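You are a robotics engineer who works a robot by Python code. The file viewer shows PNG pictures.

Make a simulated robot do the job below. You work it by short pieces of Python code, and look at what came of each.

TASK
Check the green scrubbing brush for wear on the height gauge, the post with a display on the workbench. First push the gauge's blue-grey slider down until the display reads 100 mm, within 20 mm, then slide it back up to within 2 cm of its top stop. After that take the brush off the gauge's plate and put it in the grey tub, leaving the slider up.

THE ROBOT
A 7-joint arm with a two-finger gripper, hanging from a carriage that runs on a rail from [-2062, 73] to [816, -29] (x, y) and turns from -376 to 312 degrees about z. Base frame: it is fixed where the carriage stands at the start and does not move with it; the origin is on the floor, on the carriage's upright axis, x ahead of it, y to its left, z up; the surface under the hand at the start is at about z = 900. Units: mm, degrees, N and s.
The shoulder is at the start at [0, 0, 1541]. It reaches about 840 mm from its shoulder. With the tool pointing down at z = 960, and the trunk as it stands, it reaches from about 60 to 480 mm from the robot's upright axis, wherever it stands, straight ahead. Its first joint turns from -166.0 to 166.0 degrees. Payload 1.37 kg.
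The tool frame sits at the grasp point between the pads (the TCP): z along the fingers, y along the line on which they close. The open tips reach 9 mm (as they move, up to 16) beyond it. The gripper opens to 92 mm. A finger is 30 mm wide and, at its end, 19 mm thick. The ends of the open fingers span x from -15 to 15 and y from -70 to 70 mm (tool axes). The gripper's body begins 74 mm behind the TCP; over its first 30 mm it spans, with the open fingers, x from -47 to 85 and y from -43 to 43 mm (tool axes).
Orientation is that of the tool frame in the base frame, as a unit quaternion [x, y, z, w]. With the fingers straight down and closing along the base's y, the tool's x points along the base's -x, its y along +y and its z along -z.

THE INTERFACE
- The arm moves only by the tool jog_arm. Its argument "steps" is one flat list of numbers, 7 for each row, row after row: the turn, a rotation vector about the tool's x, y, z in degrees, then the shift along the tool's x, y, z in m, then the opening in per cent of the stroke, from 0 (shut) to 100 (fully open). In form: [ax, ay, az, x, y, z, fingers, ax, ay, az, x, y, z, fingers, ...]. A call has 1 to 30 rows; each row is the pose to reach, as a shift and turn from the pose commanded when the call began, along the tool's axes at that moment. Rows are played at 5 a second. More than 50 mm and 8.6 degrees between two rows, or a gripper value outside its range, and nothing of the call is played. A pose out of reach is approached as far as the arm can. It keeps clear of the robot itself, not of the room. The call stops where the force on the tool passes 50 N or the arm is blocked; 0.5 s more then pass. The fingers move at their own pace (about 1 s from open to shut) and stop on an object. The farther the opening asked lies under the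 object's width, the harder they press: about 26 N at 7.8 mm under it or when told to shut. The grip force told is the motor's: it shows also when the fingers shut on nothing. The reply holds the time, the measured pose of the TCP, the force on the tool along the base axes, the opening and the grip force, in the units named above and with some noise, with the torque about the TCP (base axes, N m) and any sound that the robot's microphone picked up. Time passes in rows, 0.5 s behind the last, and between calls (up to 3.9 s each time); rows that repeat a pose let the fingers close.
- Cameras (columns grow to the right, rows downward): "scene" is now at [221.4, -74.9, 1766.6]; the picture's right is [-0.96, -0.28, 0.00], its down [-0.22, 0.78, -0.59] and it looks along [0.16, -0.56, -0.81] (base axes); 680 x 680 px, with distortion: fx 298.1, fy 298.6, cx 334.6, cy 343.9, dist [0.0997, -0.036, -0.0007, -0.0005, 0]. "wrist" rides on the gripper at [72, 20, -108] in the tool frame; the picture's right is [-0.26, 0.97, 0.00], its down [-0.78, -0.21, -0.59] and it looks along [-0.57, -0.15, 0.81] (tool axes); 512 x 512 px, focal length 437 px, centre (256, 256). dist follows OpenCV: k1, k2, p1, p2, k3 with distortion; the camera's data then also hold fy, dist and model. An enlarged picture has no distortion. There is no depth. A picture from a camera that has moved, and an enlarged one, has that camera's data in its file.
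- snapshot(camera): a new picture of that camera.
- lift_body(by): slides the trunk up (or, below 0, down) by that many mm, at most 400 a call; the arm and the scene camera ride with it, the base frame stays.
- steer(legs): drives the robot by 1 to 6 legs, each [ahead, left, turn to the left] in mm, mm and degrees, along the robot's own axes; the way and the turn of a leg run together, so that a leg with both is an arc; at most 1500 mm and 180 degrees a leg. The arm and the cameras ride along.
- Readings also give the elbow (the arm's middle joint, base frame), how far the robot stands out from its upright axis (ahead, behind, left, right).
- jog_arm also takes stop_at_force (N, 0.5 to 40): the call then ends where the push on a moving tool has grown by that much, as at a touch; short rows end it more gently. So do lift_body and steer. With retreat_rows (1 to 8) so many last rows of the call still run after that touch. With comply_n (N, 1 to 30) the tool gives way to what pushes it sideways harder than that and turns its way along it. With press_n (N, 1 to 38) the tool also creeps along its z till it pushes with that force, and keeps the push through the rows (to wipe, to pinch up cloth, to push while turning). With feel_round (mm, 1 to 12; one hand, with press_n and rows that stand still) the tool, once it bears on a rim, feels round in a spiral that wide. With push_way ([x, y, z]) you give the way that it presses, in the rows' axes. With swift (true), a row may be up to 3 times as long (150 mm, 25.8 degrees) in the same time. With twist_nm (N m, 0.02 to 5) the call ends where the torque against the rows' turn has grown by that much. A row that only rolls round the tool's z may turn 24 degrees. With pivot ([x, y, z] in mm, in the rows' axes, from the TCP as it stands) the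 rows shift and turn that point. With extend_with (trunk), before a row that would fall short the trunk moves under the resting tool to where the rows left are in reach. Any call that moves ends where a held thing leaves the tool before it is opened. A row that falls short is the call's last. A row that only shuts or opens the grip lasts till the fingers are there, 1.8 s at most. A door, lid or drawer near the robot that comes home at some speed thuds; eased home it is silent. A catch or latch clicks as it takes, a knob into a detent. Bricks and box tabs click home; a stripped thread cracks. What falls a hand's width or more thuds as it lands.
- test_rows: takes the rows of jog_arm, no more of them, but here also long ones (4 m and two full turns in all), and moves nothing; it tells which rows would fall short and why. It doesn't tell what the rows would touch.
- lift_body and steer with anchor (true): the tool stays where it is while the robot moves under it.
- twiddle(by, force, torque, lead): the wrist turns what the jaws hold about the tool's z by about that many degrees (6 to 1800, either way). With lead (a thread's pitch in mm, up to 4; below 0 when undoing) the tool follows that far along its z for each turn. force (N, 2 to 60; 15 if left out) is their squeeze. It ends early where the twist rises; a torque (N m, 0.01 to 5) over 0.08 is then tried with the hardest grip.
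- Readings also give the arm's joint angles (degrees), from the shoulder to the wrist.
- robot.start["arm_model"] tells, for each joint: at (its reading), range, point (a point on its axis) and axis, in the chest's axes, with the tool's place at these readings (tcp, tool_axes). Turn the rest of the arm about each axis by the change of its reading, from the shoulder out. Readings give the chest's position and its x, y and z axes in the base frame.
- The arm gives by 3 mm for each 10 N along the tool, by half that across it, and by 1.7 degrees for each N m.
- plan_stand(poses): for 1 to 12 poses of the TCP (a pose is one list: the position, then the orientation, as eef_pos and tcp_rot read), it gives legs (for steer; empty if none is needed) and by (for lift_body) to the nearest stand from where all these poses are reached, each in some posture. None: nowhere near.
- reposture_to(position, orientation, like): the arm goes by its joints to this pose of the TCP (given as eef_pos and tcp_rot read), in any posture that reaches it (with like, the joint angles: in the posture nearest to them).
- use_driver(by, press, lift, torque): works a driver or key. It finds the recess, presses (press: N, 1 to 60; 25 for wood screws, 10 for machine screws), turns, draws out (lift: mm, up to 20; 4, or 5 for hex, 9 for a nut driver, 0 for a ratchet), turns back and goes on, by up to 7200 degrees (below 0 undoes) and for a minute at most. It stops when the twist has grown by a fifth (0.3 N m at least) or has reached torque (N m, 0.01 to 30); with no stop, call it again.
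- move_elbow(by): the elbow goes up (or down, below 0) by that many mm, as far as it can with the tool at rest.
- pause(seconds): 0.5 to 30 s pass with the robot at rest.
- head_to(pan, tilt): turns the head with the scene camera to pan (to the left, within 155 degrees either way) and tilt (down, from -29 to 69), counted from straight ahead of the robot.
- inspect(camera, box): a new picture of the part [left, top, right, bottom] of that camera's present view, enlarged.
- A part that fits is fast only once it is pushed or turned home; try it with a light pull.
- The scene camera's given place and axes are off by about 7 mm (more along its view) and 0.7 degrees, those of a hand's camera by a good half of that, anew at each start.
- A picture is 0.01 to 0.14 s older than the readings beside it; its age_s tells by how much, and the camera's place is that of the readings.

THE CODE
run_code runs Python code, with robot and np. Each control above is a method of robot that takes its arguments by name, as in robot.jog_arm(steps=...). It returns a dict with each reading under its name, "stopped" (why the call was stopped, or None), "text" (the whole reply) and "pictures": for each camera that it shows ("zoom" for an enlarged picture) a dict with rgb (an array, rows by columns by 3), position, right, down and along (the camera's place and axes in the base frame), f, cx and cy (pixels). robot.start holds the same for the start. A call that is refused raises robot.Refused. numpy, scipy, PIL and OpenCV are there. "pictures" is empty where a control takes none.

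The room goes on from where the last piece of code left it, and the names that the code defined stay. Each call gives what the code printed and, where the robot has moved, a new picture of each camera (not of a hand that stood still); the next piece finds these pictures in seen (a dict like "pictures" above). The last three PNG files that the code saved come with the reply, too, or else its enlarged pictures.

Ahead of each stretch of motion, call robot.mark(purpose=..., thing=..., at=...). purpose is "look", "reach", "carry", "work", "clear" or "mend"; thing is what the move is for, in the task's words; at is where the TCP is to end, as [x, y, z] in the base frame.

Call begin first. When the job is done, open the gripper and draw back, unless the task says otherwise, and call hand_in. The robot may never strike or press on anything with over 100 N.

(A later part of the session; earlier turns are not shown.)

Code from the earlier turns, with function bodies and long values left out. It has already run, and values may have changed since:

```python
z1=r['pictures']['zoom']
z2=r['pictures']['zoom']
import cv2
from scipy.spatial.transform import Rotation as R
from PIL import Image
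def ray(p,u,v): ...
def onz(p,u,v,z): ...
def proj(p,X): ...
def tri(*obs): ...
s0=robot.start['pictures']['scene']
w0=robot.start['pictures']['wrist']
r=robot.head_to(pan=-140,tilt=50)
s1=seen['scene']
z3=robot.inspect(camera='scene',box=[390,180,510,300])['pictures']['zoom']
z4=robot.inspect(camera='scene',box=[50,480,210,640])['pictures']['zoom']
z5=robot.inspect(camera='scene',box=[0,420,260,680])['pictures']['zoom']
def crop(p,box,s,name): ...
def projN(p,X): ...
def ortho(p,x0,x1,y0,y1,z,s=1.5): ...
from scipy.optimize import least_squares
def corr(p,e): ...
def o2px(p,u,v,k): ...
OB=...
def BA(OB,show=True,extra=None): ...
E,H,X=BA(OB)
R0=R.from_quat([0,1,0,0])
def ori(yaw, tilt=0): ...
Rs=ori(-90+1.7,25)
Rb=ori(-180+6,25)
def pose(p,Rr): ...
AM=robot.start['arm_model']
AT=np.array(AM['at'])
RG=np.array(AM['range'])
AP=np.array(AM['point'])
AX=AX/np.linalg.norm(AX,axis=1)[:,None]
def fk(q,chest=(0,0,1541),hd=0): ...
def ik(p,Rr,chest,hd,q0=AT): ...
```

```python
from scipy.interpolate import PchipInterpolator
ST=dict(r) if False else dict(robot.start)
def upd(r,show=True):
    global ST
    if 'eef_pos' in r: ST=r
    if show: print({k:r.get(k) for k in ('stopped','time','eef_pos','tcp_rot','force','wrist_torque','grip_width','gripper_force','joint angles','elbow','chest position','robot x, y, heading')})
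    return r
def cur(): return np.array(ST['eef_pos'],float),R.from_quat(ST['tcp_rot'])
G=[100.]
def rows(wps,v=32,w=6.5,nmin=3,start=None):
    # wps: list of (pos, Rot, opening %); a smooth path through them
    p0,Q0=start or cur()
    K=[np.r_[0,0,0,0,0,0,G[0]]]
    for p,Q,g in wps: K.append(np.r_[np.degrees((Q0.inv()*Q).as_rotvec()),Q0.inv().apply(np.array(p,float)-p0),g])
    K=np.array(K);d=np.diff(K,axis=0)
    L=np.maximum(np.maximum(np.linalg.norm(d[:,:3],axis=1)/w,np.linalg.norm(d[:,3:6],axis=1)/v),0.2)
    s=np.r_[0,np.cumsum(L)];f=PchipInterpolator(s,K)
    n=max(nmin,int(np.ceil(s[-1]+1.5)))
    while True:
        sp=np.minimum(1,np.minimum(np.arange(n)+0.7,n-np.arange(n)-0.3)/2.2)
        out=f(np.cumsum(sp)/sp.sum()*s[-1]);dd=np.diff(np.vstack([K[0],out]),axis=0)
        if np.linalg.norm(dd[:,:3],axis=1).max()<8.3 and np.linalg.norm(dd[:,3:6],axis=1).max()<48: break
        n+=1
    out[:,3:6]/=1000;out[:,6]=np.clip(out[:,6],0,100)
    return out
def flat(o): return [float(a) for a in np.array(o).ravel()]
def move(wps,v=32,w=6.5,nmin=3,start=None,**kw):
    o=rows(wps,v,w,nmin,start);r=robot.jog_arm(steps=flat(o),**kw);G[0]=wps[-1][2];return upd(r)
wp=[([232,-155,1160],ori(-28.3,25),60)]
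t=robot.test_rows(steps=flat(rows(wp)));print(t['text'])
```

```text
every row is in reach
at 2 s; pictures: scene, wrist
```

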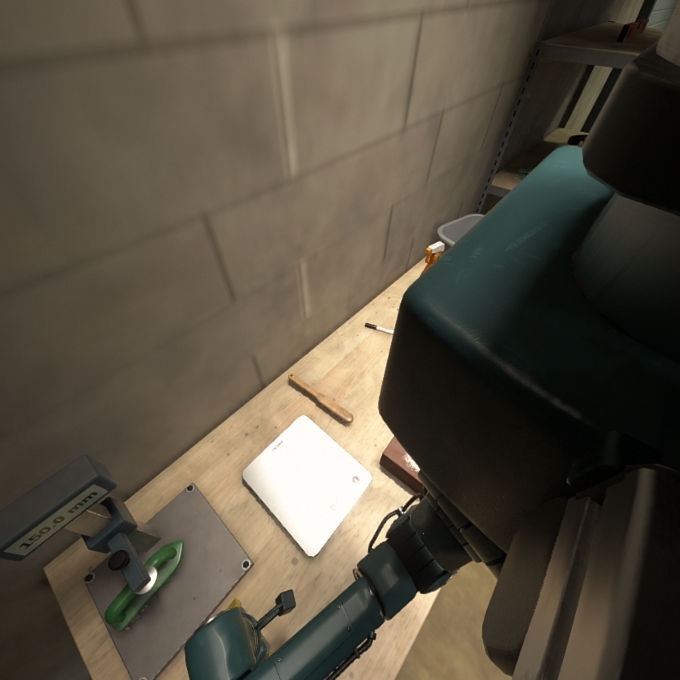

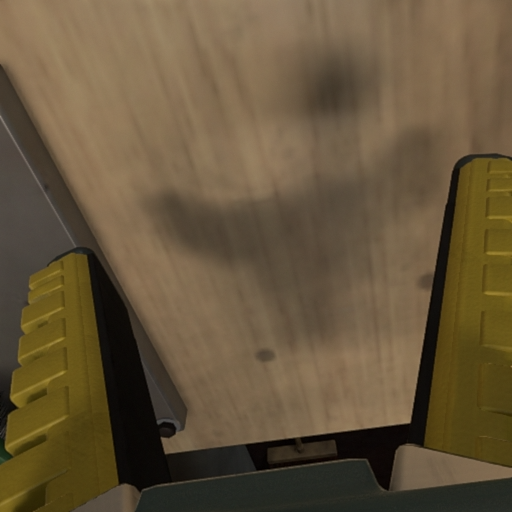

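```python
robot.mark(purpose='reach',thing="gauge's blue-grey slider",at=[322,-290,1160])
r=move(wp)
w1=r['pictures'].get('wrist') or robot.snapshot(camera='wrist')['pictures']['wrist'];w1['cam']='w'
Image.fromarray(w1['rgb']).save('w1.png')
if not r['stopped']:
    r=upd(robot.steer(legs=[[340,-12,-60]]));print(r['text'])
    robot.mark(purpose='look',thing="gauge's display and slider",at=[float(a) for a in ST['eef_pos']])
    upd(robot.head_to(pan=-75,tilt=54),False)
```

```text
{'stopped': None, 'time': 3.8, 'eef_pos': [232.2, -154.8, 1160.1], 'tcp_rot': [0.241, 0.946, -0.054, 0.21], 'force': [0.7, -0.3, 0.1], 'wrist_torque': [-0.04, 0.02, -0.02], 'grip_width': 55.7, 'gripper_force': 1.8, 'joint angles': [17.4, -40.7, 28.6, 127.7, -4.7, -91.0, 10.0], 'elbow': [-94.0, 27.1, 1265.8], 'chest position': [-0.3, -0.1, 1540.8], 'robot x, y, heading': [3.1, -3.4, -0.2]}
{'stopped': None, 'time': 6.8, 'eef_pos': [281.1, -289.5, 1160.8], 'tcp_rot': [0.667, 0.713, -0.148, 0.157], 'force': [-0.1, -0.4, -0.2], 'wrist_torque': [0.02, 0.03, 0.03], 'grip_width': 55.7, 'gripper_force': 2.1, 'joint angles': [17.3, -40.6, 28.6, 127.6, -4.8, -91.1, 10.1], 'elbow': [262.3, 86.8, 1262.0], 'chest position': [285.8, -9.6, 1542.1], 'robot x, y, heading': [285.5, -8.4, -57.5]}
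time: 6.8
eef_pos: [281.1, -289.5, 1160.8]
tcp_rot: [0.667, 0.713, -0.148, 0.157]
force: [-0.1, -0.4, -0.2]
wrist_torque: [0.02, 0.03, 0.03]
grip_width: 55.7
gripper_force: 2.1
joint angles: [17.3, -40.6, 28.6, 127.6, -4.8, -91.1, 10.1]
elbow: [262.3, 86.8, 1262.0]
trunk travel left (down, up): [-580.0, 80.0]
robot x, y, heading: [285.5, -8.4, -57.5]
stands out: [271.0, 177.0, 97.0, 204.0]
chest position: [285.8, -9.6, 1542.1]
chest axes: [[0.5366, -0.8438, 0.0], [0.8438, 0.5366, 0.0], [0.0, 0.0, 1.0]]
head pan, tilt: [-139.9, 49.9]
cut short: leg 1
at 9 s; pictures: scene, wrist, w1.png
```

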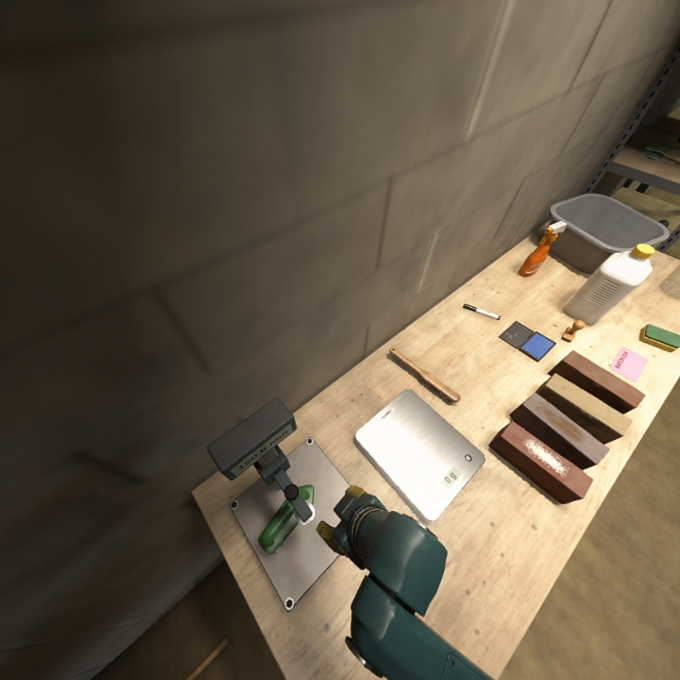

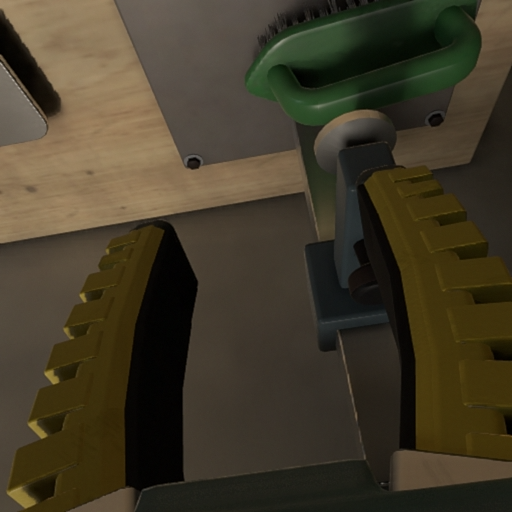

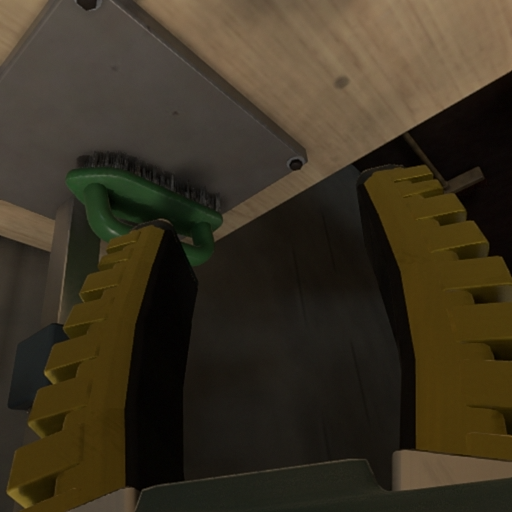

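```python
s2=seen['scene'];s2['cam']='s';w2=seen['wrist'];w2['cam']='w'
def zoom(cam,box,name=None,g=0.65):
    p=robot.inspect(camera=cam,box=box)['pictures']['zoom'];p['cam']=cam[0]
    if name: Image.fromarray((255*(p['rgb']/255.)**g).astype('uint8')).save(name)
    return p
z6=zoom('scene',[190,390,400,620],'a.png')
w2z=zoom('wrist',[235,0,495,260],'b.png')
z7=zoom('scene',[235,450,345,560],'c.png')
print(w2z['rgb'].shape,z6['rgb'].shape)
for n in ['bl','br','fl','tipL','tipR','disc','knob','btip','rootR','corner','knot1','spot','fr']:
    print(n,[projN(corr(p,E[p['cam']]),X[n])[0] for p in (z6,z7,w2z,w2,w1)])
```

```text
(512, 512, 3) (680, 680, 3)
bl [array([162.4, 348.2]), array([ 18.3, 340.3]), array([382.4, 226.8]), array([429.2, 115.2]), array([150.2, 256.6])]
br [array([389.5, 160.7]), array([473.9, -35.8]), array([-97. , 316.4]), array([185.7, 160.7]), array([-53.7, 178.6])]
fl [array([334.9, 634.3]), array([364.3, 914.2]), array([ 581.8, -527.9]), array([ 530.4, -268.1]), array([294.5, 165. ])]
tipL [array([374.8, 398.9]), array([444.4, 442. ]), array([294.8, 342. ]), array([384.7, 173.7]), array([170.4, 337.9])]
tipR [array([402.2, 374. ]), array([499.3, 392. ]), array([194.7, 358.9]), array([333.9, 182.2]), array([146.9, 332.2])]
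disc [array([383.7, 377.3]), array([462.2, 398.8]), array([211.7, 294.3]), array([342.5, 149.4]), array([149.3, 306.7])]
knob [array([339.2, 313.9]), array([373.1, 271.6]), array([261.4, 574.2]), array([367.7, 291.6]), array([118.5, 395.2])]
btip [array([400.7, 294.8]), array([496.3, 233.2]), array([ -1.4, 160.4]), array([234.3,  81.4]), array([ 64.7, 178.4])]
rootR [array([309.1, 244.9]), array([312.5, 133.2]), array([189.9, 559.4]), array([331.4, 284.1]), array([ 69.8, 370. ])]
corner [array([ 34.3, 305.9]), array([-238.6,  255.4]), array([451.9, 312.7]), array([464.5, 158.8]), array([143.7, 283.9])]
knot1 [array([446.2, 703.4]), array([ 587.6, 1053. ]), array([  506.2, -1218.1]), array([ 492. , -618.6]), array([339.1,  82. ])]
spot [array([442.4, 447.7]), array([579.9, 539.9]), array([  63. , -232.2]), array([ 267. , -117.9]), array([173.7, 112.6])]
fr [array([573.5, 384.7]), array([842.9, 413.5]), array([-358.6, -297. ]), array([  52.8, -150.8]), array([83.1,  0.7])]
at 9 s; pictures: a.png, b.png, c.png
```

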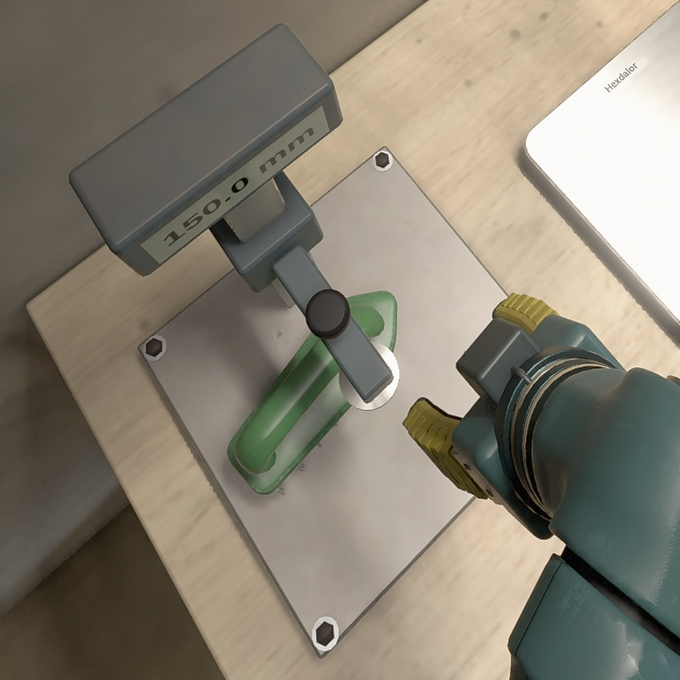

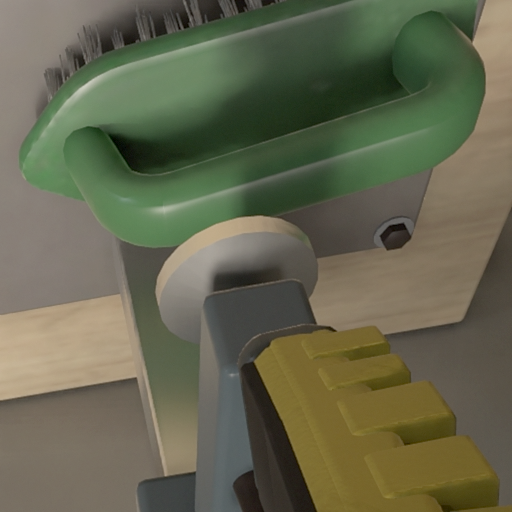

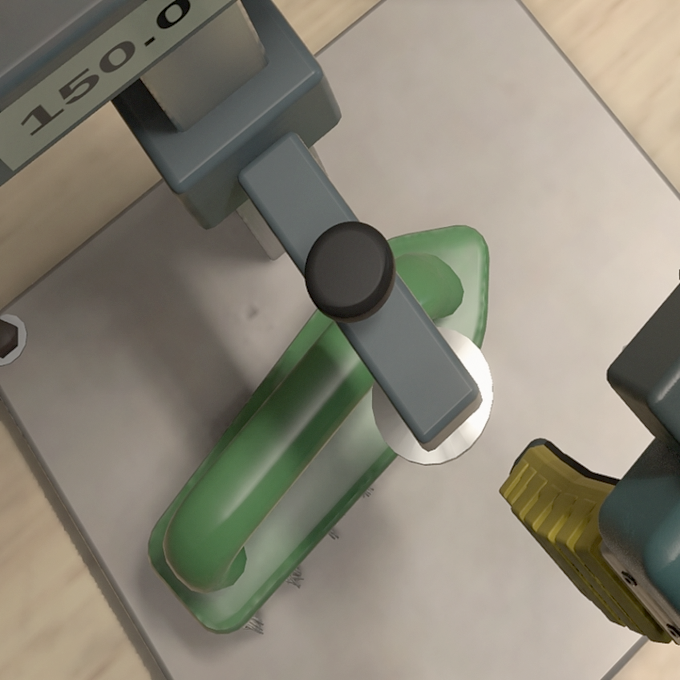

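```python
for p in (s0,s1,z1,z2,z3,z4,z5,w0,w1): p['st']=0
def add(n,*o,pl=None):
    if n not in OB: OB[n]=(pl,[])
    OB[n][1].extend(o)
add('bl',(z6,154.5,347.5),(w2z,397,238))
add('br',(z6,383,159.5),(w2,193.5,163.5))
add('fl',(z6,324.5,634),(w1,295.5,165))
add('corner',(z6,26,303),(w2z,463,321))
add('knot1',(w1,341.5,82));add('spot',(w1,176,113))
add('knob',(z7,348,268));add('tipL',(z7,420,440));add('tipR',(z7,476,391),(w2z,217,372))
add('rootL',(z7,238,175));add('rootR',(z7,294,131));add('disc',(z7,433,396),(w2z,238,287))
add('btip',(z7,482,233),(w2z,20,170),(w1,66,180))
add('tipbR',(w2z,204,294),(z2,295,507),(z4,426,427),pl='armb');add('tipbL',(w2z,302,279),(z2,241,493),pl='armb')
add('dispTR',(z6,321,105));add('dispBR',(z6,330,131));add('dispTL',(z6,140,244));add('dispBL',(z6,160,263))
def stc(p,e):
    if p.get('st')!=0: return p
    Q=R.from_euler('z',e[2],degrees=True);q=dict(p)
    q['position']=Q.apply(p['position'])+[e[0],e[1],0]
    for k in ('right','down','along'): q[k]=Q.apply(p[k])
    return q
def BA2(OB,show=True):
    names=list(OB);planes=sorted({v[0] for v in OB.values() if v[0]});n0=15
    X0=np.array([tri(*OB[n][1])[0] for n in names])
    h0=[np.mean([X0[i,2] for i,n in enumerate(names) if OB[n][0]==pl]) for pl in planes]
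    def res(x):
        E={'s':x[:6],'w':x[6:12]};H=dict(zip(planes,x[n0:n0+len(planes)]));X=x[n0+len(planes):].reshape(-1,3);C={}
        out=list(x[:3]/0.45)+list(x[3:6]/np.array([4,4,7]))+list(x[6:9]/0.28)+list(x[9:12]/np.array([2.4,2.4,4]))+list(x[12:15]/np.array([4,4,0.4]))
        out.append((H['bench']-900)/12)
        for n,Xi in zip(names,X):
            pl,obs=OB[n]
            if pl: out.append((Xi[2]-H[pl])/0.5)
            for p,u,v in obs:
                if id(p) not in C: C[id(p)]=stc(corr(p,E[p['cam']]),x[12:15])
                out+=list((projN(C[id(p)],Xi)[0]-[u,v])/(max(1.0,p['f']/(1100 if p['cam']=='s' else 400))))
        return np.array(out)
    s=least_squares(res,np.r_[np.zeros(n0),h0,X0.ravel()],loss='soft_l1',f_scale=2)
    x=s.x;sd=np.sqrt(np.diag(np.linalg.inv(s.jac.T@s.jac)))
    X=dict(zip(names,x[n0+len(planes):].reshape(-1,3)));S=sd[n0+len(planes):].reshape(-1,3)
    if show:
        print('cost',s.cost,'es',x[:6].round(2).tolist(),'ew',x[6:12].round(2).tolist(),'st',x[12:15].round(2).tolist());print(dict(zip(planes,x[n0:n0+len(planes)].round(1).tolist())))
        for n,q in zip(names,S): print(n,X[n],q)
    return {'s':x[:6],'w':x[6:12],'st':x[12:15]},dict(zip(planes,x[n0:])),X
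E,H,X=BA2(OB)
def C(p): return stc(corr(p,E[p['cam']]),E['st'])
p0,Q0=cur()
im=cv2.cvtColor((255*(z6['rgb']/255.)**0.65).astype('uint8'),cv2.COLOR_RGB2BGR)
for t in [(0,0,0),(0,28,15),(-15,28,0),(15,28,0),(-47,-20,-74),(-47,20,-74),(-47,20,-104),(-47,-20,-104),(0,0,-222)]:
    uv=projN(C(z6),p0+Q0.apply(t))[0];cv2.circle(im,tuple(int(a) for a in uv),3,(0,0,255),-1)
cv2.imwrite('a.png',im)
im=cv2.cvtColor((255*(w2['rgb']/255.)**0.5).astype('uint8'),cv2.COLOR_RGB2BGR)
for t in [(0,0,0)]+[(a,s*28,b) for s in (-1,1) for a in (-10,0,10) for b in (0,15,-20)]:
    uv=projN(C(w2),p0+Q0.apply(t))[0];cv2.circle(im,tuple(int(a) for a in uv),2,(0,0,255),-1)
cv2.imwrite('b.png',cv2.resize(im,None,fx=2,fy=2))
```

```text
cost 23.623538934128725 es [0.12, -0.07, -0.24, -3.97, -2.88, -4.56] ew [0.23, -0.2, -0.2, -0.28, -1.63, 1.15] st [4.14, -2.59, -0.21]
{'arm': 1113.7, 'armb': 1092.4, 'bench': 906.1, 'bolt': 931.7, 'db': 1232.3, 'dt': 1270.3, 'plate': 924.5}
bl [ 438.6 -497.1  931.8] [1.7 2.6 4. ]
br [ 206.8 -489.7  931.7] [1.7 2.8 4. ]
fl [ 446.  -263.2  931.6] [1.  0.9 4. ]
fr [ 213.8 -256.1  931.7] [1.4 1.3 4.1]
corner [ 504.4 -606.8  906.1] [2.4 3.3 4.3]
knot1 [ 415.5 -183.1  906. ] [1.1 0.6 4.3]
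knot2 [377.4 -74.5 906. ] [1.5 1.3 4.3]
knot3 [ 439.4 -525.5  906.1] [1.9 2.8 4.3]
pcb [ 458.  -255.3  906.2] [1.4 1.1 4.3]
pct [ 457.4 -255.8  924.4] [1.5 1.1 4.1]
post [ 308.  -448.5  924.5] [1.5 2.5 4.2]
spot [ 317.9 -295.1  924.5] [1.  1.3 4.2]
knob [ 326.4 -377.1 1143.1] [1.1 1.9 3.2]
tipL [ 338.3 -330.6 1113.6] [1.  1.5 2.9]
tipR [ 317.  -329.4 1113.8] [1.  1.5 2.9]
rootL [ 335.1 -430.4 1113.7] [1.3 2.2 2.9]
rootR [ 313.4 -429.3 1113.8] [1.3 2.2 2.9]
slidR [ 298.9 -440.6 1122.3] [1.9 4.6 7.4]
disc [ 327.7 -342.3 1080.5] [1.  1.6 3.1]
btip [ 274.  -392.2  960.3] [1.2 2.1 4. ]
dispTR [ 267.7 -434.7 1270.1] [1.4 2.4 2.6]
dispBR [ 267.5 -434.1 1232.4] [1.4 2.4 2.7]
dispTL [ 381.  -438.6 1270.5] [1.4 2.3 2.6]
dispBL [ 380.6 -437.9 1232.3] [1.4 2.3 2.7]
tipbR [ 317.4 -329.1 1092.2] [1.  1.6 3. ]
tipbL [ 339.1 -329.5 1092.5] [1.1 1.7 3. ]
at 9 s; pictures: a.png, b.png
```

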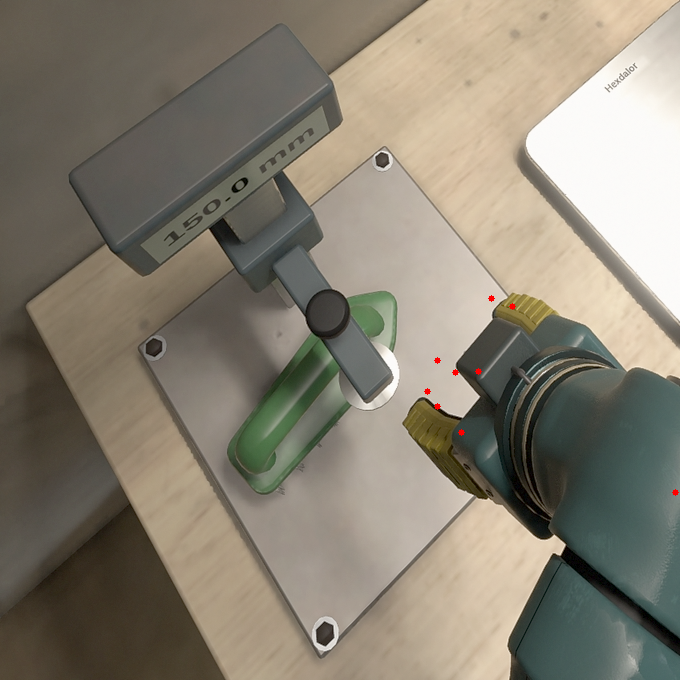

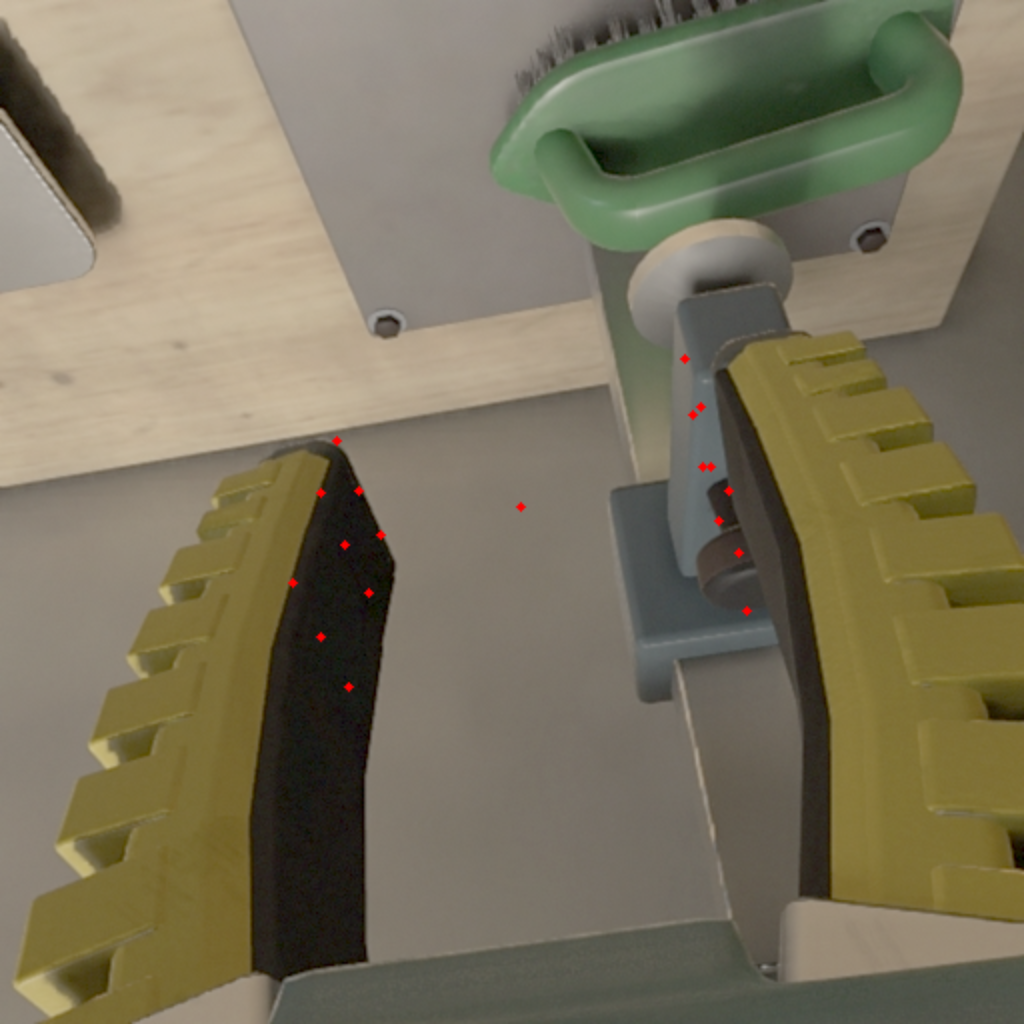

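```python
Rs=ori(-88.1,25)
robot.mark(purpose='reach',thing="gauge's blue-grey slider",at=[327,-345,1106])
r=move([([323,-314,1140],Rs,60),([327,-345,1106],Rs,60)],v=20)
w3=r['pictures'].get('wrist') or robot.snapshot(camera='wrist')['pictures']['wrist'];w3['cam']='w'
w3z=zoom('wrist',[130,110,400,380],'a.png')
z8=zoom('scene',[215,410,365,560],'b.png')
```

```text
{'stopped': None, 'time': 10.3, 'eef_pos': [326.2, -344.2, 1103.4], 'tcp_rot': [0.677, 0.703, -0.15, 0.157], 'force': [0.1, -0.1, 0.3], 'wrist_torque': [0.0, -0.02, 0.04], 'grip_width': 55.7, 'gripper_force': 1.6, 'joint angles': [9.6, -28.6, 24.7, 110.9, -8.6, -83.4, 19.8], 'elbow': [266.6, 34.9, 1248.0], 'chest position': [286.0, -9.5, 1542.1], 'robot x, y, heading': [285.7, -8.3, -57.6]}
at 10 s; pictures: scene, wrist, a.png, b.png
```

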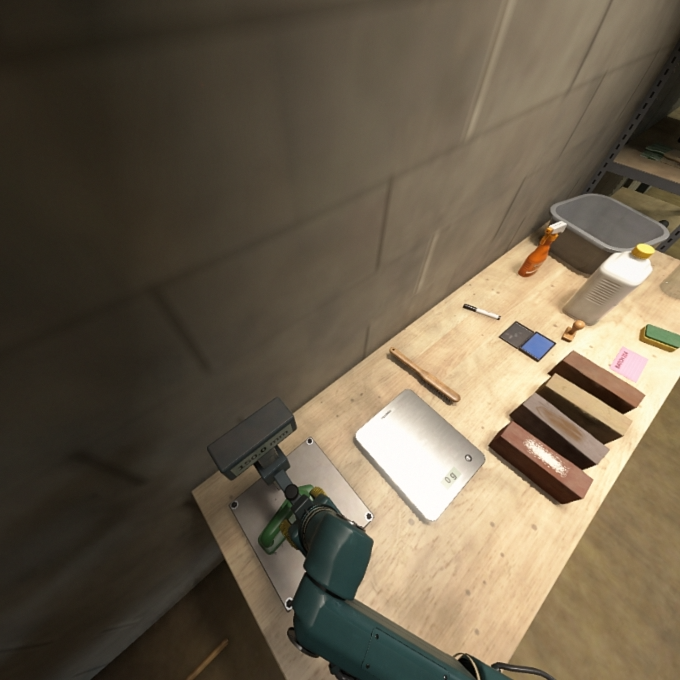

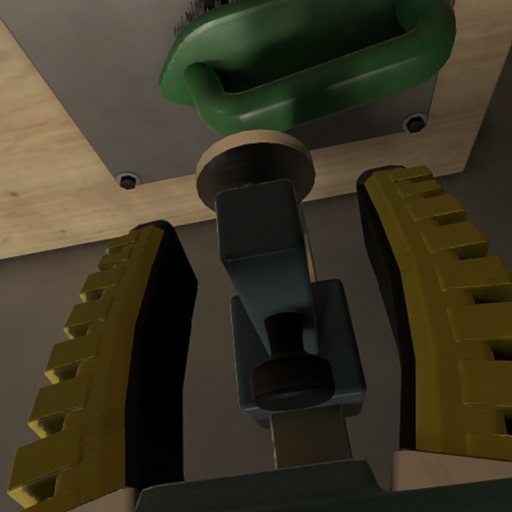

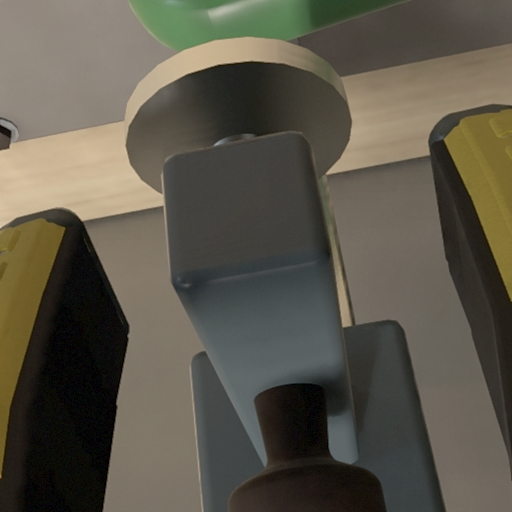

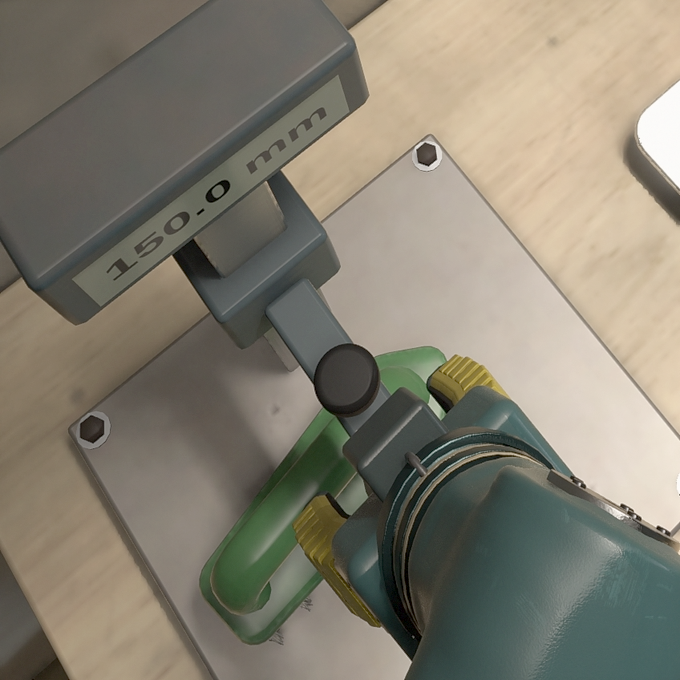

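```python
add('bl',(w3,416,126));add('br',(w3,127.5,183));add('corner',(w3,463,172))
add('tipR',(w3z,175,286));add('tipL',(w3z,328,257));add('tipbR',(w3z,165,158));add('tipbL',(w3z,307,131));add('disc',(w3z,239,138));add('btip',(w3,159.5,84))
add('knob',(w3,294,393))
E,H,X=BA2(OB)
p0,Q0=cur()
for n in ('tipL','tipR','tipbL','tipbR','disc','knob'): print(n,Q0.inv().apply(X[n]-p0))
```

```text
cost 43.42960157511816 es [0.11, -0.15, -0.33, -4.54, -8.03, -9.56] ew [0.05, 0.14, -0.16, -2.78, -1.88, 0.9] st [1.18, -1.15, -0.22]
{'arm': 1112.6, 'armb': 1090.4, 'bench': 904.3, 'bolt': 929.8, 'db': 1232.7, 'dt': 1271.1, 'plate': 922.4}
bl [ 439.7 -500.9  930. ] [1.2 2.1 3.4]
br [ 205.5 -493.9  929.8] [1.7 1.9 3.4]
fl [ 446.8 -264.4  929.6] [0.8 0.8 3.3]
fr [ 212.  -257.6  929.7] [1.3 0.9 3.4]
corner [ 506.4 -611.4  904.3] [1.6 2.7 3.7]
knot1 [ 415.6 -183.3  904.2] [1.1 0.6 3.7]
knot2 [376.9 -73.4 904.2] [1.5 1.1 3.7]
knot3 [ 440.4 -529.2  904.3] [1.4 2.3 3.7]
pcb [ 458.7 -256.2  904.4] [1.2 1.  3.7]
pct [ 458.3 -257.   922.4] [1.3 1.  3.5]
post [ 307.6 -451.9  922.4] [1.4 1.8 3.6]
spot [ 317.2 -296.8  922.4] [1.  1.  3.5]
knob [ 326.4 -381.  1139.8] [1.  1.3 2.5]
tipL [ 338.5 -333.2 1112.4] [0.9 1.1 2.5]
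tipR [ 316.7 -332.  1112.7] [1.  1.  2.5]
rootL [ 335.2 -434.2 1112.6] [1.2 1.6 2.6]
rootR [ 313.2 -433.1 1112.6] [1.2 1.6 2.6]
slidR [ 298.5 -444.5 1121.3] [1.9 4.4 7.4]
disc [ 327.4 -345.  1078.8] [0.9 1.1 2.7]
btip [ 273.4 -395.9  955.5] [1.2 1.4 3.3]
dispTR [ 266.8 -438.6 1271. ] [1.4 1.8 2.5]
dispBR [ 266.7 -438.  1232.7] [1.4 1.8 2.6]
dispTL [ 381.6 -442.4 1271.3] [1.2 1.9 2.5]
dispBL [ 381.2 -441.6 1232.7] [1.2 1.8 2.6]
tipbR [ 317.  -331.9 1090.3] [1.  1.1 2.6]
tipbL [ 339.1 -332.4 1090.5] [0.9 1.2 2.6]
tipL [  5.7  12.7 -12.6]
tipR [  7.4  -9.  -13.7]
tipbL [15.7 13.3  6.9]
tipbR [17.  -8.8  6.5]
disc [ 9.7  1.1 22.6]
knob [-48.8  -1.1 -17.4]
at 10 s; pictures: none, as the robot has not moved
```

```python
r=upd(robot.jog_arm(steps=[0,0,0,0,0,0,12]));G[0]=12
pTop,Qg=cur()
if 17<r['grip_width']<25:
    robot.mark(purpose='work',thing="gauge's blue-grey slider",at=[float(a) for a in pTop+[0,0,-50]])
    r=move([(pTop+[0,0,-51],Qg,12)],v=8,stop_at_force=30)
    print(r['text'])
z9=zoom('scene',[215,410,365,560],'b.png')
```

```text
{'stopped': None, 'time': 11.1, 'eef_pos': [324.7, -345.0, 1106.5], 'tcp_rot': [0.68, 0.7, -0.151, 0.156], 'force': [-4.1, 0.5, 2.3], 'wrist_torque': [0.06, 0.01, -0.23], 'grip_width': 18.8, 'gripper_force': 20.9, 'joint angles': [9.6, -28.7, 24.8, 111.0, -8.8, -83.5, 20.3], 'elbow': [267.4, 38.5, 1245.5], 'chest position': [285.7, -9.5, 1542.1], 'robot x, y, heading': [285.6, -8.3, -57.6]}
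{'stopped': None, 'time': 13.7, 'eef_pos': [324.8, -344.4, 1055.7], 'tcp_rot': [0.681, 0.699, -0.151, 0.155], 'force': [-4.6, 1.5, 2.0], 'wrist_torque': [0.0, -0.06, -0.29], 'grip_width': 18.1, 'gripper_force': 22.3, 'joint angles': [9.5, -27.4, 20.2, 104.6, -9.2, -73.9, 22.1], 'elbow': [263.6, 41.0, 1244.8], 'chest position': [285.5, -9.5, 1542.1], 'robot x, y, heading': [285.6, -8.3, -57.6]}
time: 13.7
eef_pos: [324.8, -344.4, 1055.7]
tcp_rot: [0.681, 0.699, -0.151, 0.155]
force: [-4.6, 1.5, 2.0]
wrist_torque: [0.0, -0.06, -0.29]
grip_width: 18.1
gripper_force: 22.3
joint angles: [9.5, -27.4, 20.2, 104.6, -9.2, -73.9, 22.1]
elbow: [263.6, 41.0, 1244.8]
joints allow a turn about the tool's z of: [150.0, -190.0]
trunk travel left (down, up): [-580.0, 80.0]
robot x, y, heading: [285.6, -8.3, -57.6]
stands out: [334.0, 144.0, 94.0, 182.0]
chest position: [285.5, -9.5, 1542.1]
chest axes: [[0.5363, -0.844, -0.0004], [0.844, 0.5363, -0.0005], [0.0006, -0.0001, 1.0]]
head pan, tilt: [-75.0, 54.0]
at 14 s; pictures: scene, wrist, b.png
```

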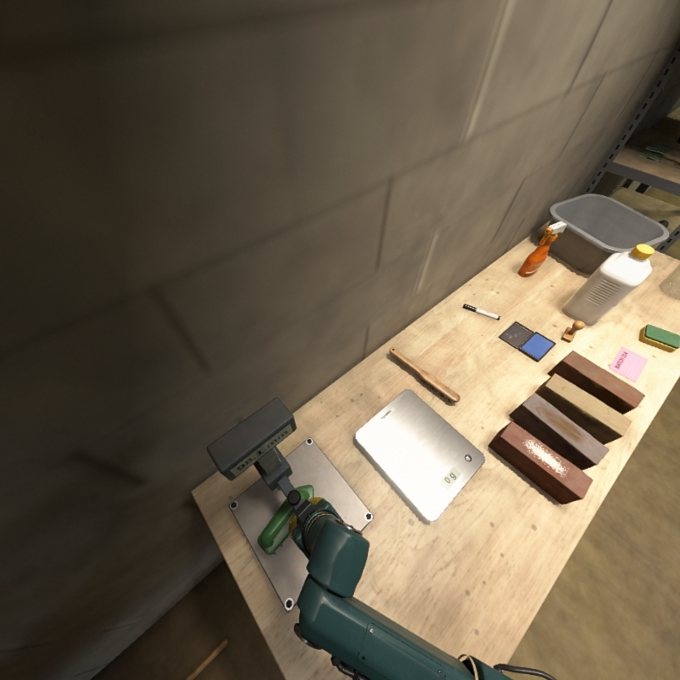

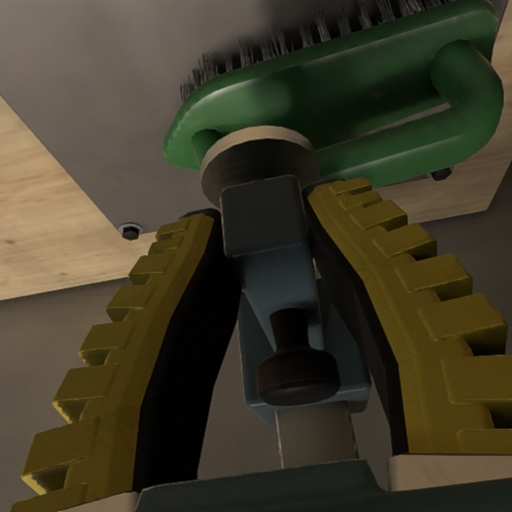

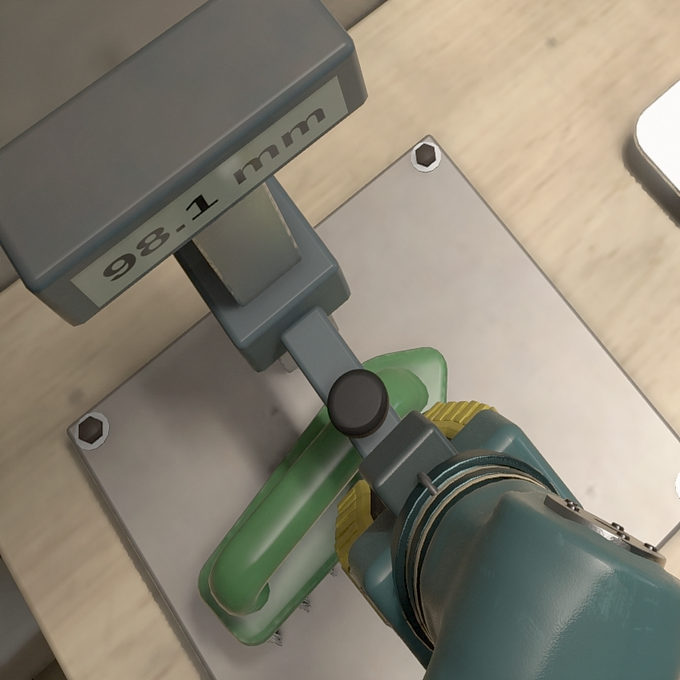

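```python
w4=seen['wrist'];w4['cam']='w'
p,Q=cur()
robot.mark(purpose='work',thing="gauge's blue-grey slider",at=[float(a) for a in p+[0,0,55]])
r=move([(p+[0,0,56],Q,12)],v=8,stop_at_force=14)
print(r['text'])
z10=zoom('scene',[215,410,365,560],'b.png')
```

```text
{'stopped': None, 'time': 16.6, 'eef_pos': [325.1, -345.0, 1104.7], 'tcp_rot': [0.681, 0.701, -0.146, 0.153], 'force': [-5.3, -1.6, -4.4], 'wrist_torque': [0.02, -0.07, -0.26], 'grip_width': 15.5, 'gripper_force': 19.7, 'joint angles': [9.8, -28.6, 25.3, 110.4, -8.5, -84.1, 20.2], 'elbow': [265.6, 35.7, 1248.3], 'chest position': [285.5, -9.5, 1542.0], 'robot x, y, heading': [285.7, -8.3, -57.6]}
time: 16.6
eef_pos: [325.1, -345.0, 1104.7]
tcp_rot: [0.681, 0.701, -0.146, 0.153]
force: [-5.3, -1.6, -4.4]
wrist_torque: [0.02, -0.07, -0.26]
grip_width: 15.5
gripper_force: 19.7
joint angles: [9.8, -28.6, 25.3, 110.4, -8.5, -84.1, 20.2]
elbow: [265.6, 35.7, 1248.3]
joints allow a turn about the tool's z of: [150.0, -190.0]
trunk travel left (down, up): [-580.0, 80.0]
robot x, y, heading: [285.7, -8.3, -57.6]
stands out: [334.0, 147.0, 94.0, 181.0]
chest position: [285.5, -9.5, 1542.0]
chest axes: [[0.5363, -0.844, -0.0003], [0.844, 0.5363, -0.0005], [0.0006, 0.0, 1.0]]
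head pan, tilt: [-75.0, 54.0]
at 17 s; pictures: scene, wrist, b.png
```

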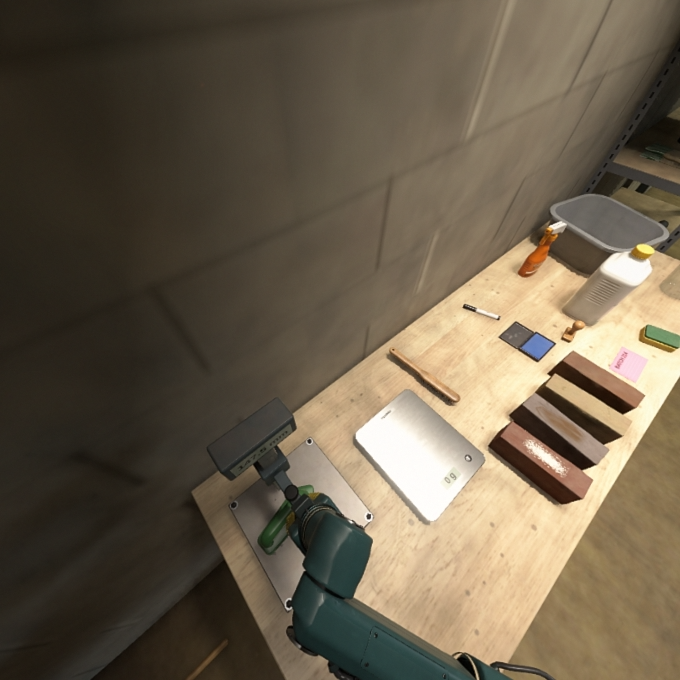

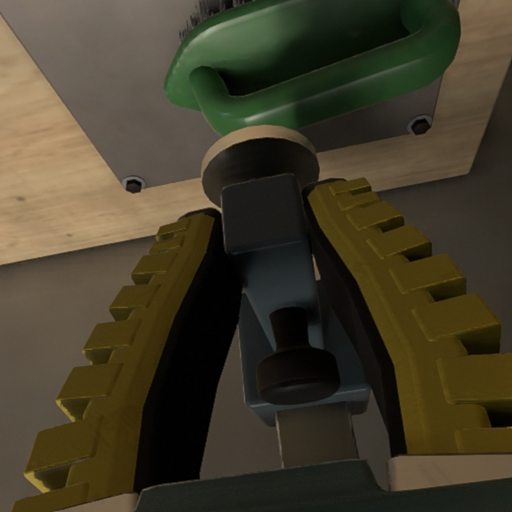

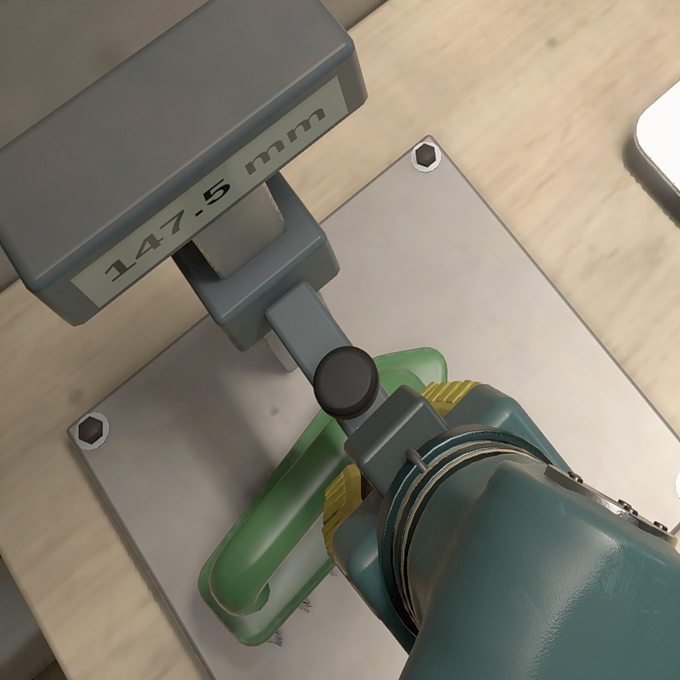

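```python
p,Q=cur()
robot.mark(purpose='work',thing="gauge's blue-grey slider",at=[float(a) for a in p+[0,0,5]])
r=move([(p+[0,0,14],Q,12)],v=3,stop_at_force=7)
print(r['text'])
z10=zoom('scene',[215,410,365,560],'b.png')
```

```text
{'stopped': None, 'time': 18.3, 'eef_pos': [324.1, -344.2, 1123.0], 'tcp_rot': [0.681, 0.701, -0.147, 0.154], 'force': [-3.5, -3.4, -9.8], 'wrist_torque': [0.05, -0.06, -0.28], 'grip_width': 15.5, 'gripper_force': 19.5, 'joint angles': [9.9, -28.8, 27.1, 112.3, -8.3, -87.4, 19.6], 'elbow': [271.5, 30.9, 1248.0], 'chest position': [285.6, -9.6, 1542.0], 'robot x, y, heading': [285.6, -8.3, -57.6]}
time: 18.3
eef_pos: [324.1, -344.2, 1123.0]
tcp_rot: [0.681, 0.701, -0.147, 0.154]
force: [-3.5, -3.4, -9.8]
wrist_torque: [0.05, -0.06, -0.28]
grip_width: 15.5
gripper_force: 19.5
joint angles: [9.9, -28.8, 27.1, 112.3, -8.3, -87.4, 19.6]
elbow: [271.5, 30.9, 1248.0]
joints allow a turn about the tool's z of: [150.0, -190.0]
trunk travel left (down, up): [-580.0, 80.0]
robot x, y, heading: [285.6, -8.3, -57.6]
stands out: [334.0, 148.0, 94.0, 181.0]
chest position: [285.6, -9.6, 1542.0]
chest axes: [[0.5363, -0.844, -0.0001], [0.844, 0.5363, -0.0004], [0.0004, 0.0001, 1.0]]
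head pan, tilt: [-75.0, 54.0]
at 18 s; pictures: scene, wrist, b.png
```

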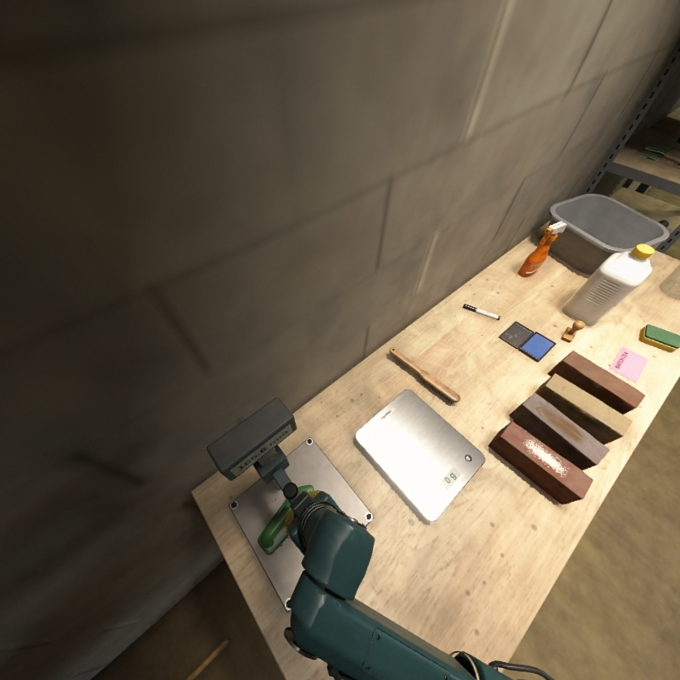

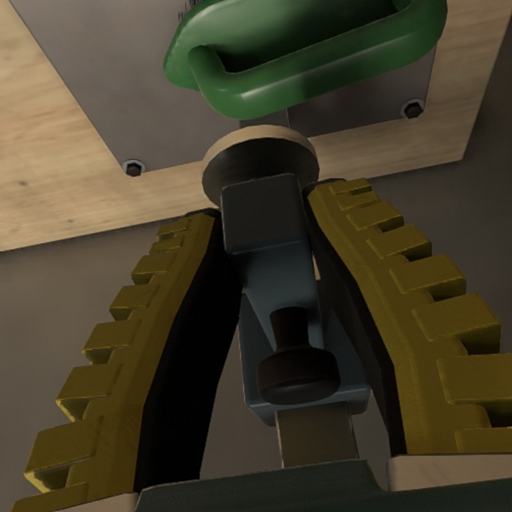

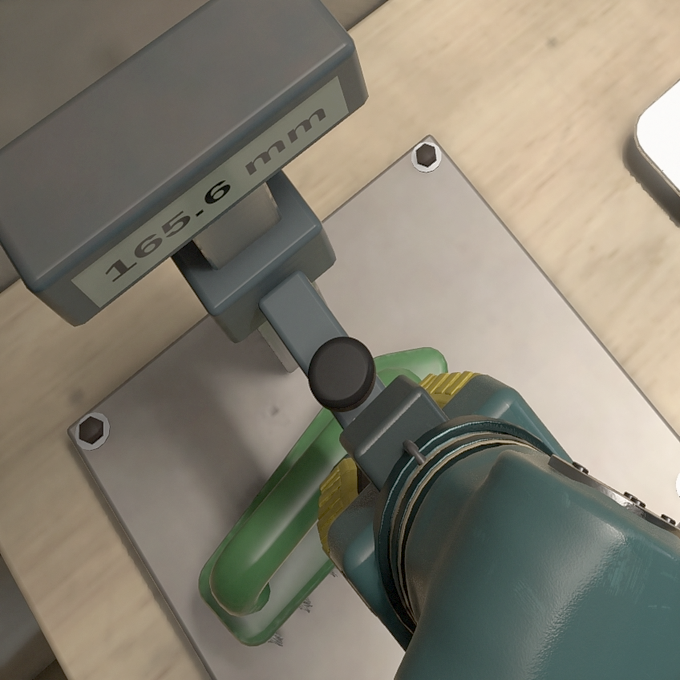

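```python
w5=seen['wrist'];w5['cam']='w'
p,Q=cur()
wp=[(p+[0,0,85],Q,12)]
t=robot.test_rows(steps=flat(rows(wp,v=4)));print(t['text'])
if 'every row' in t['text']:
    robot.mark(purpose='work',thing="gauge's blue-grey slider",at=[float(a) for a in p+[0,0,75]])
    r=move(wp,v=4,stop_at_force=10)
    print(r['text'])
    z10=zoom('scene',[215,410,365,560],'b.png')
```

```text
every row is in reach
{'stopped': "stopped in row 11: the force on the tool changed by as much as was asked; the commanded pose now lies on the row's line, as far along as the tool got", 'time': 20.9, 'eef_pos': [324.8, -344.4, 1154.2], 'tcp_rot': [0.683, 0.698, -0.149, 0.155], 'force': [-2.9, 3.7, -1.1], 'wrist_torque': [0.04, -0.11, -0.27], 'grip_width': 18.4, 'gripper_force': 20.4, 'joint angles': [9.7, -28.9, 30.3, 115.1, -8.7, -93.0, 19.2], 'elbow': [272.1, 21.0, 1252.6], 'chest position': [285.8, -9.2, 1542.2], 'robot x, y, heading': [285.7, -8.3, -57.6]}
time: 20.9
eef_pos: [324.8, -344.4, 1154.2]
tcp_rot: [0.683, 0.698, -0.149, 0.155]
force: [-2.9, 3.7, -1.1]
wrist_torque: [0.04, -0.11, -0.27]
grip_width: 18.4
gripper_force: 20.4
joint angles: [9.7, -28.9, 30.3, 115.1, -8.7, -93.0, 19.2]
elbow: [272.1, 21.0, 1252.6]
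joints allow a turn about the tool's z of: [150.0, -190.0]
trunk travel left (down, up): [-580.0, 80.0]
robot x, y, heading: [285.7, -8.3, -57.6]
stands out: [333.0, 148.0, 94.0, 181.0]
chest position: [285.8, -9.2, 1542.2]
chest axes: [[0.5364, -0.844, -0.0005], [0.844, 0.5364, 0.0001], [0.0002, -0.0005, 1.0]]
head pan, tilt: [-75.0, 54.0]
stopped in row 11: the force on the tool changed by as much as was asked; the commanded pose now lies on the row's line, as far along as the tool got
at 21 s; pictures: scene, wrist, b.png
```

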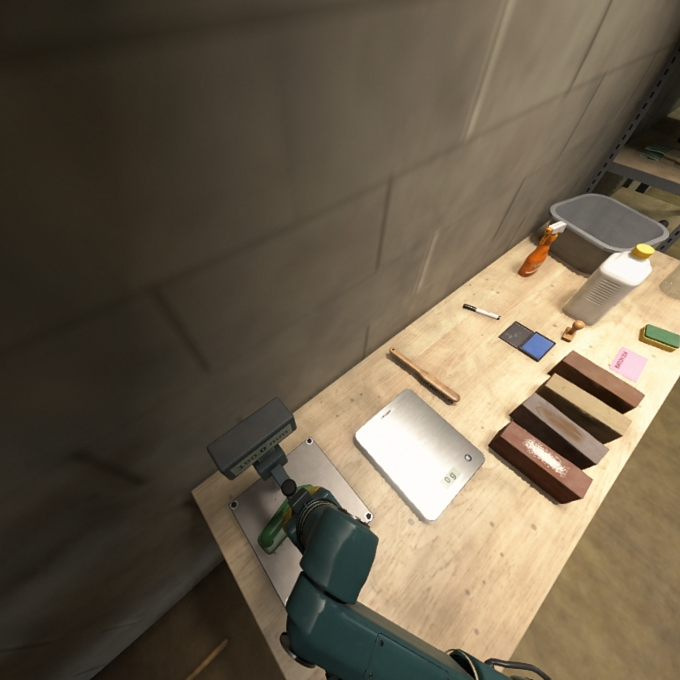

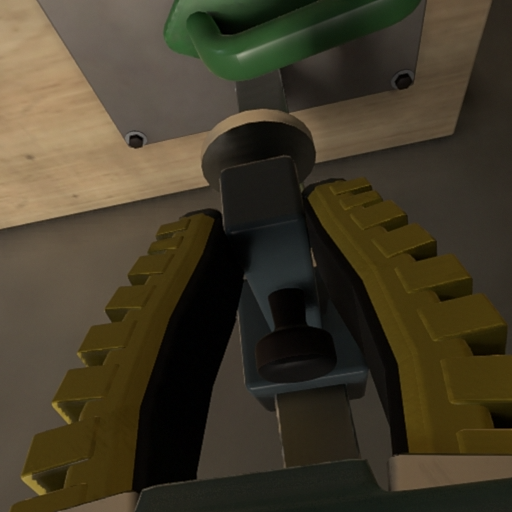

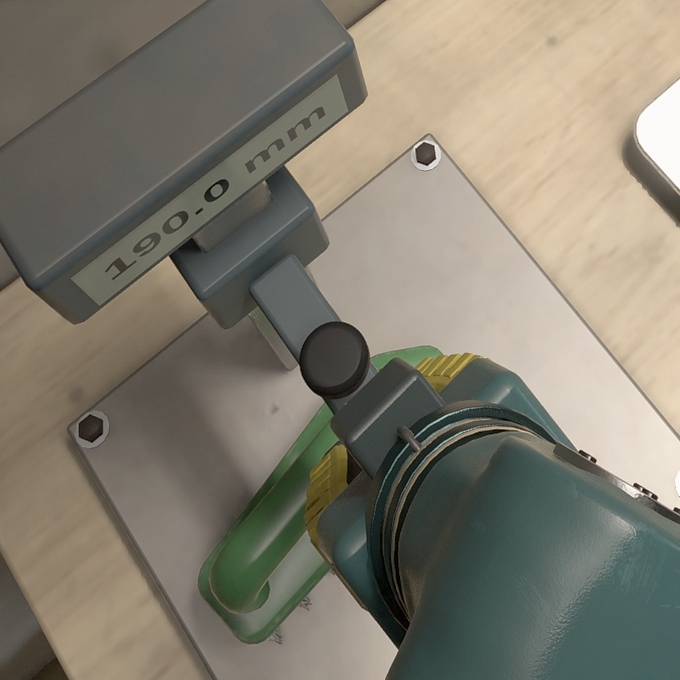

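```python
ed=[(z2,150,409),(z2,240,422),(z2,150,467),(z2,230,478),(z7,215,461),(z7,290,372),(z7,255,520),(z7,340,425),(w2z,200,167),(w2z,380,105),(w2z,290,212),(w2z,400,178),(w4,330,148),(w4,430,111),(w4,420,169),(w3,260,86),(w3,380,43),(w3,300,125),(w3,400,93)]
RY=[ray(C(p),u,v) for p,u,v in ed]
def f(x):
    a=np.array([350,x[0],x[1]]);t=np.array([np.cos(np.radians(x[2])),np.sin(np.radians(x[2])),x[4]])
    return [abs((o-a)@np.cross(d,t))/np.linalg.norm(np.cross(d,t))-x[3] for o,d in RY]
s=least_squares(f,[-388,995,5,11,0]);print(s.x.round(2).tolist(),s.fun)
hx=s.x
print('handle rear',onz(C(z7),178,580,hx[1]),onz(C(z2),93,455,hx[1]-5),'handle front foot',onz(C(z7),440,295,962))
print('body',[onz(C(z7),u,v,957) for u,v in [(482,233),(148,550),(225,632),(170,595),(400,455),(320,310)]])
print('bristle',onz(C(z2),104,545,922),onz(C(w4),205,53,922))
s3=seen['scene'];s3['cam']='s'
z11=zoom('scene',[500,170,680,350],'a.png',0.85)
print('spray',tri((C(z3),216,398),(C(s3),546,226)))
```

```text
[-385.56, 1001.08, 5.4, 11.93, -0.07] [-0.3 -0.2  1.6  1.   0.4  1.2 -0.4  0.6 -0.8 -0.8 -0.2  0.5 -0.7 -0.2 -2.4  0.4 -0.8 -0.4  1.3]
handle rear [ 426.5 -372.2 1001.1] [ 423.1 -365.4  996.1] handle front foot [ 300.3 -388.1  962. ]
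body [array([ 273.1, -395.3,  957. ]), array([ 434.1, -395. ,  957. ]), array([ 427.6, -355.2,  957. ]), array([ 436. , -377.9,  957. ]), array([ 346.1, -356.3,  957. ]), array([ 338.6, -416.7,  957. ])]
bristle [ 420.7 -351.6  922. ] [ 306.9 -367.9  922. ]
spray (array([-928.3, -472.5, 1096.5]), [9.8, 9.8])
at 21 s; pictures: a.png
```

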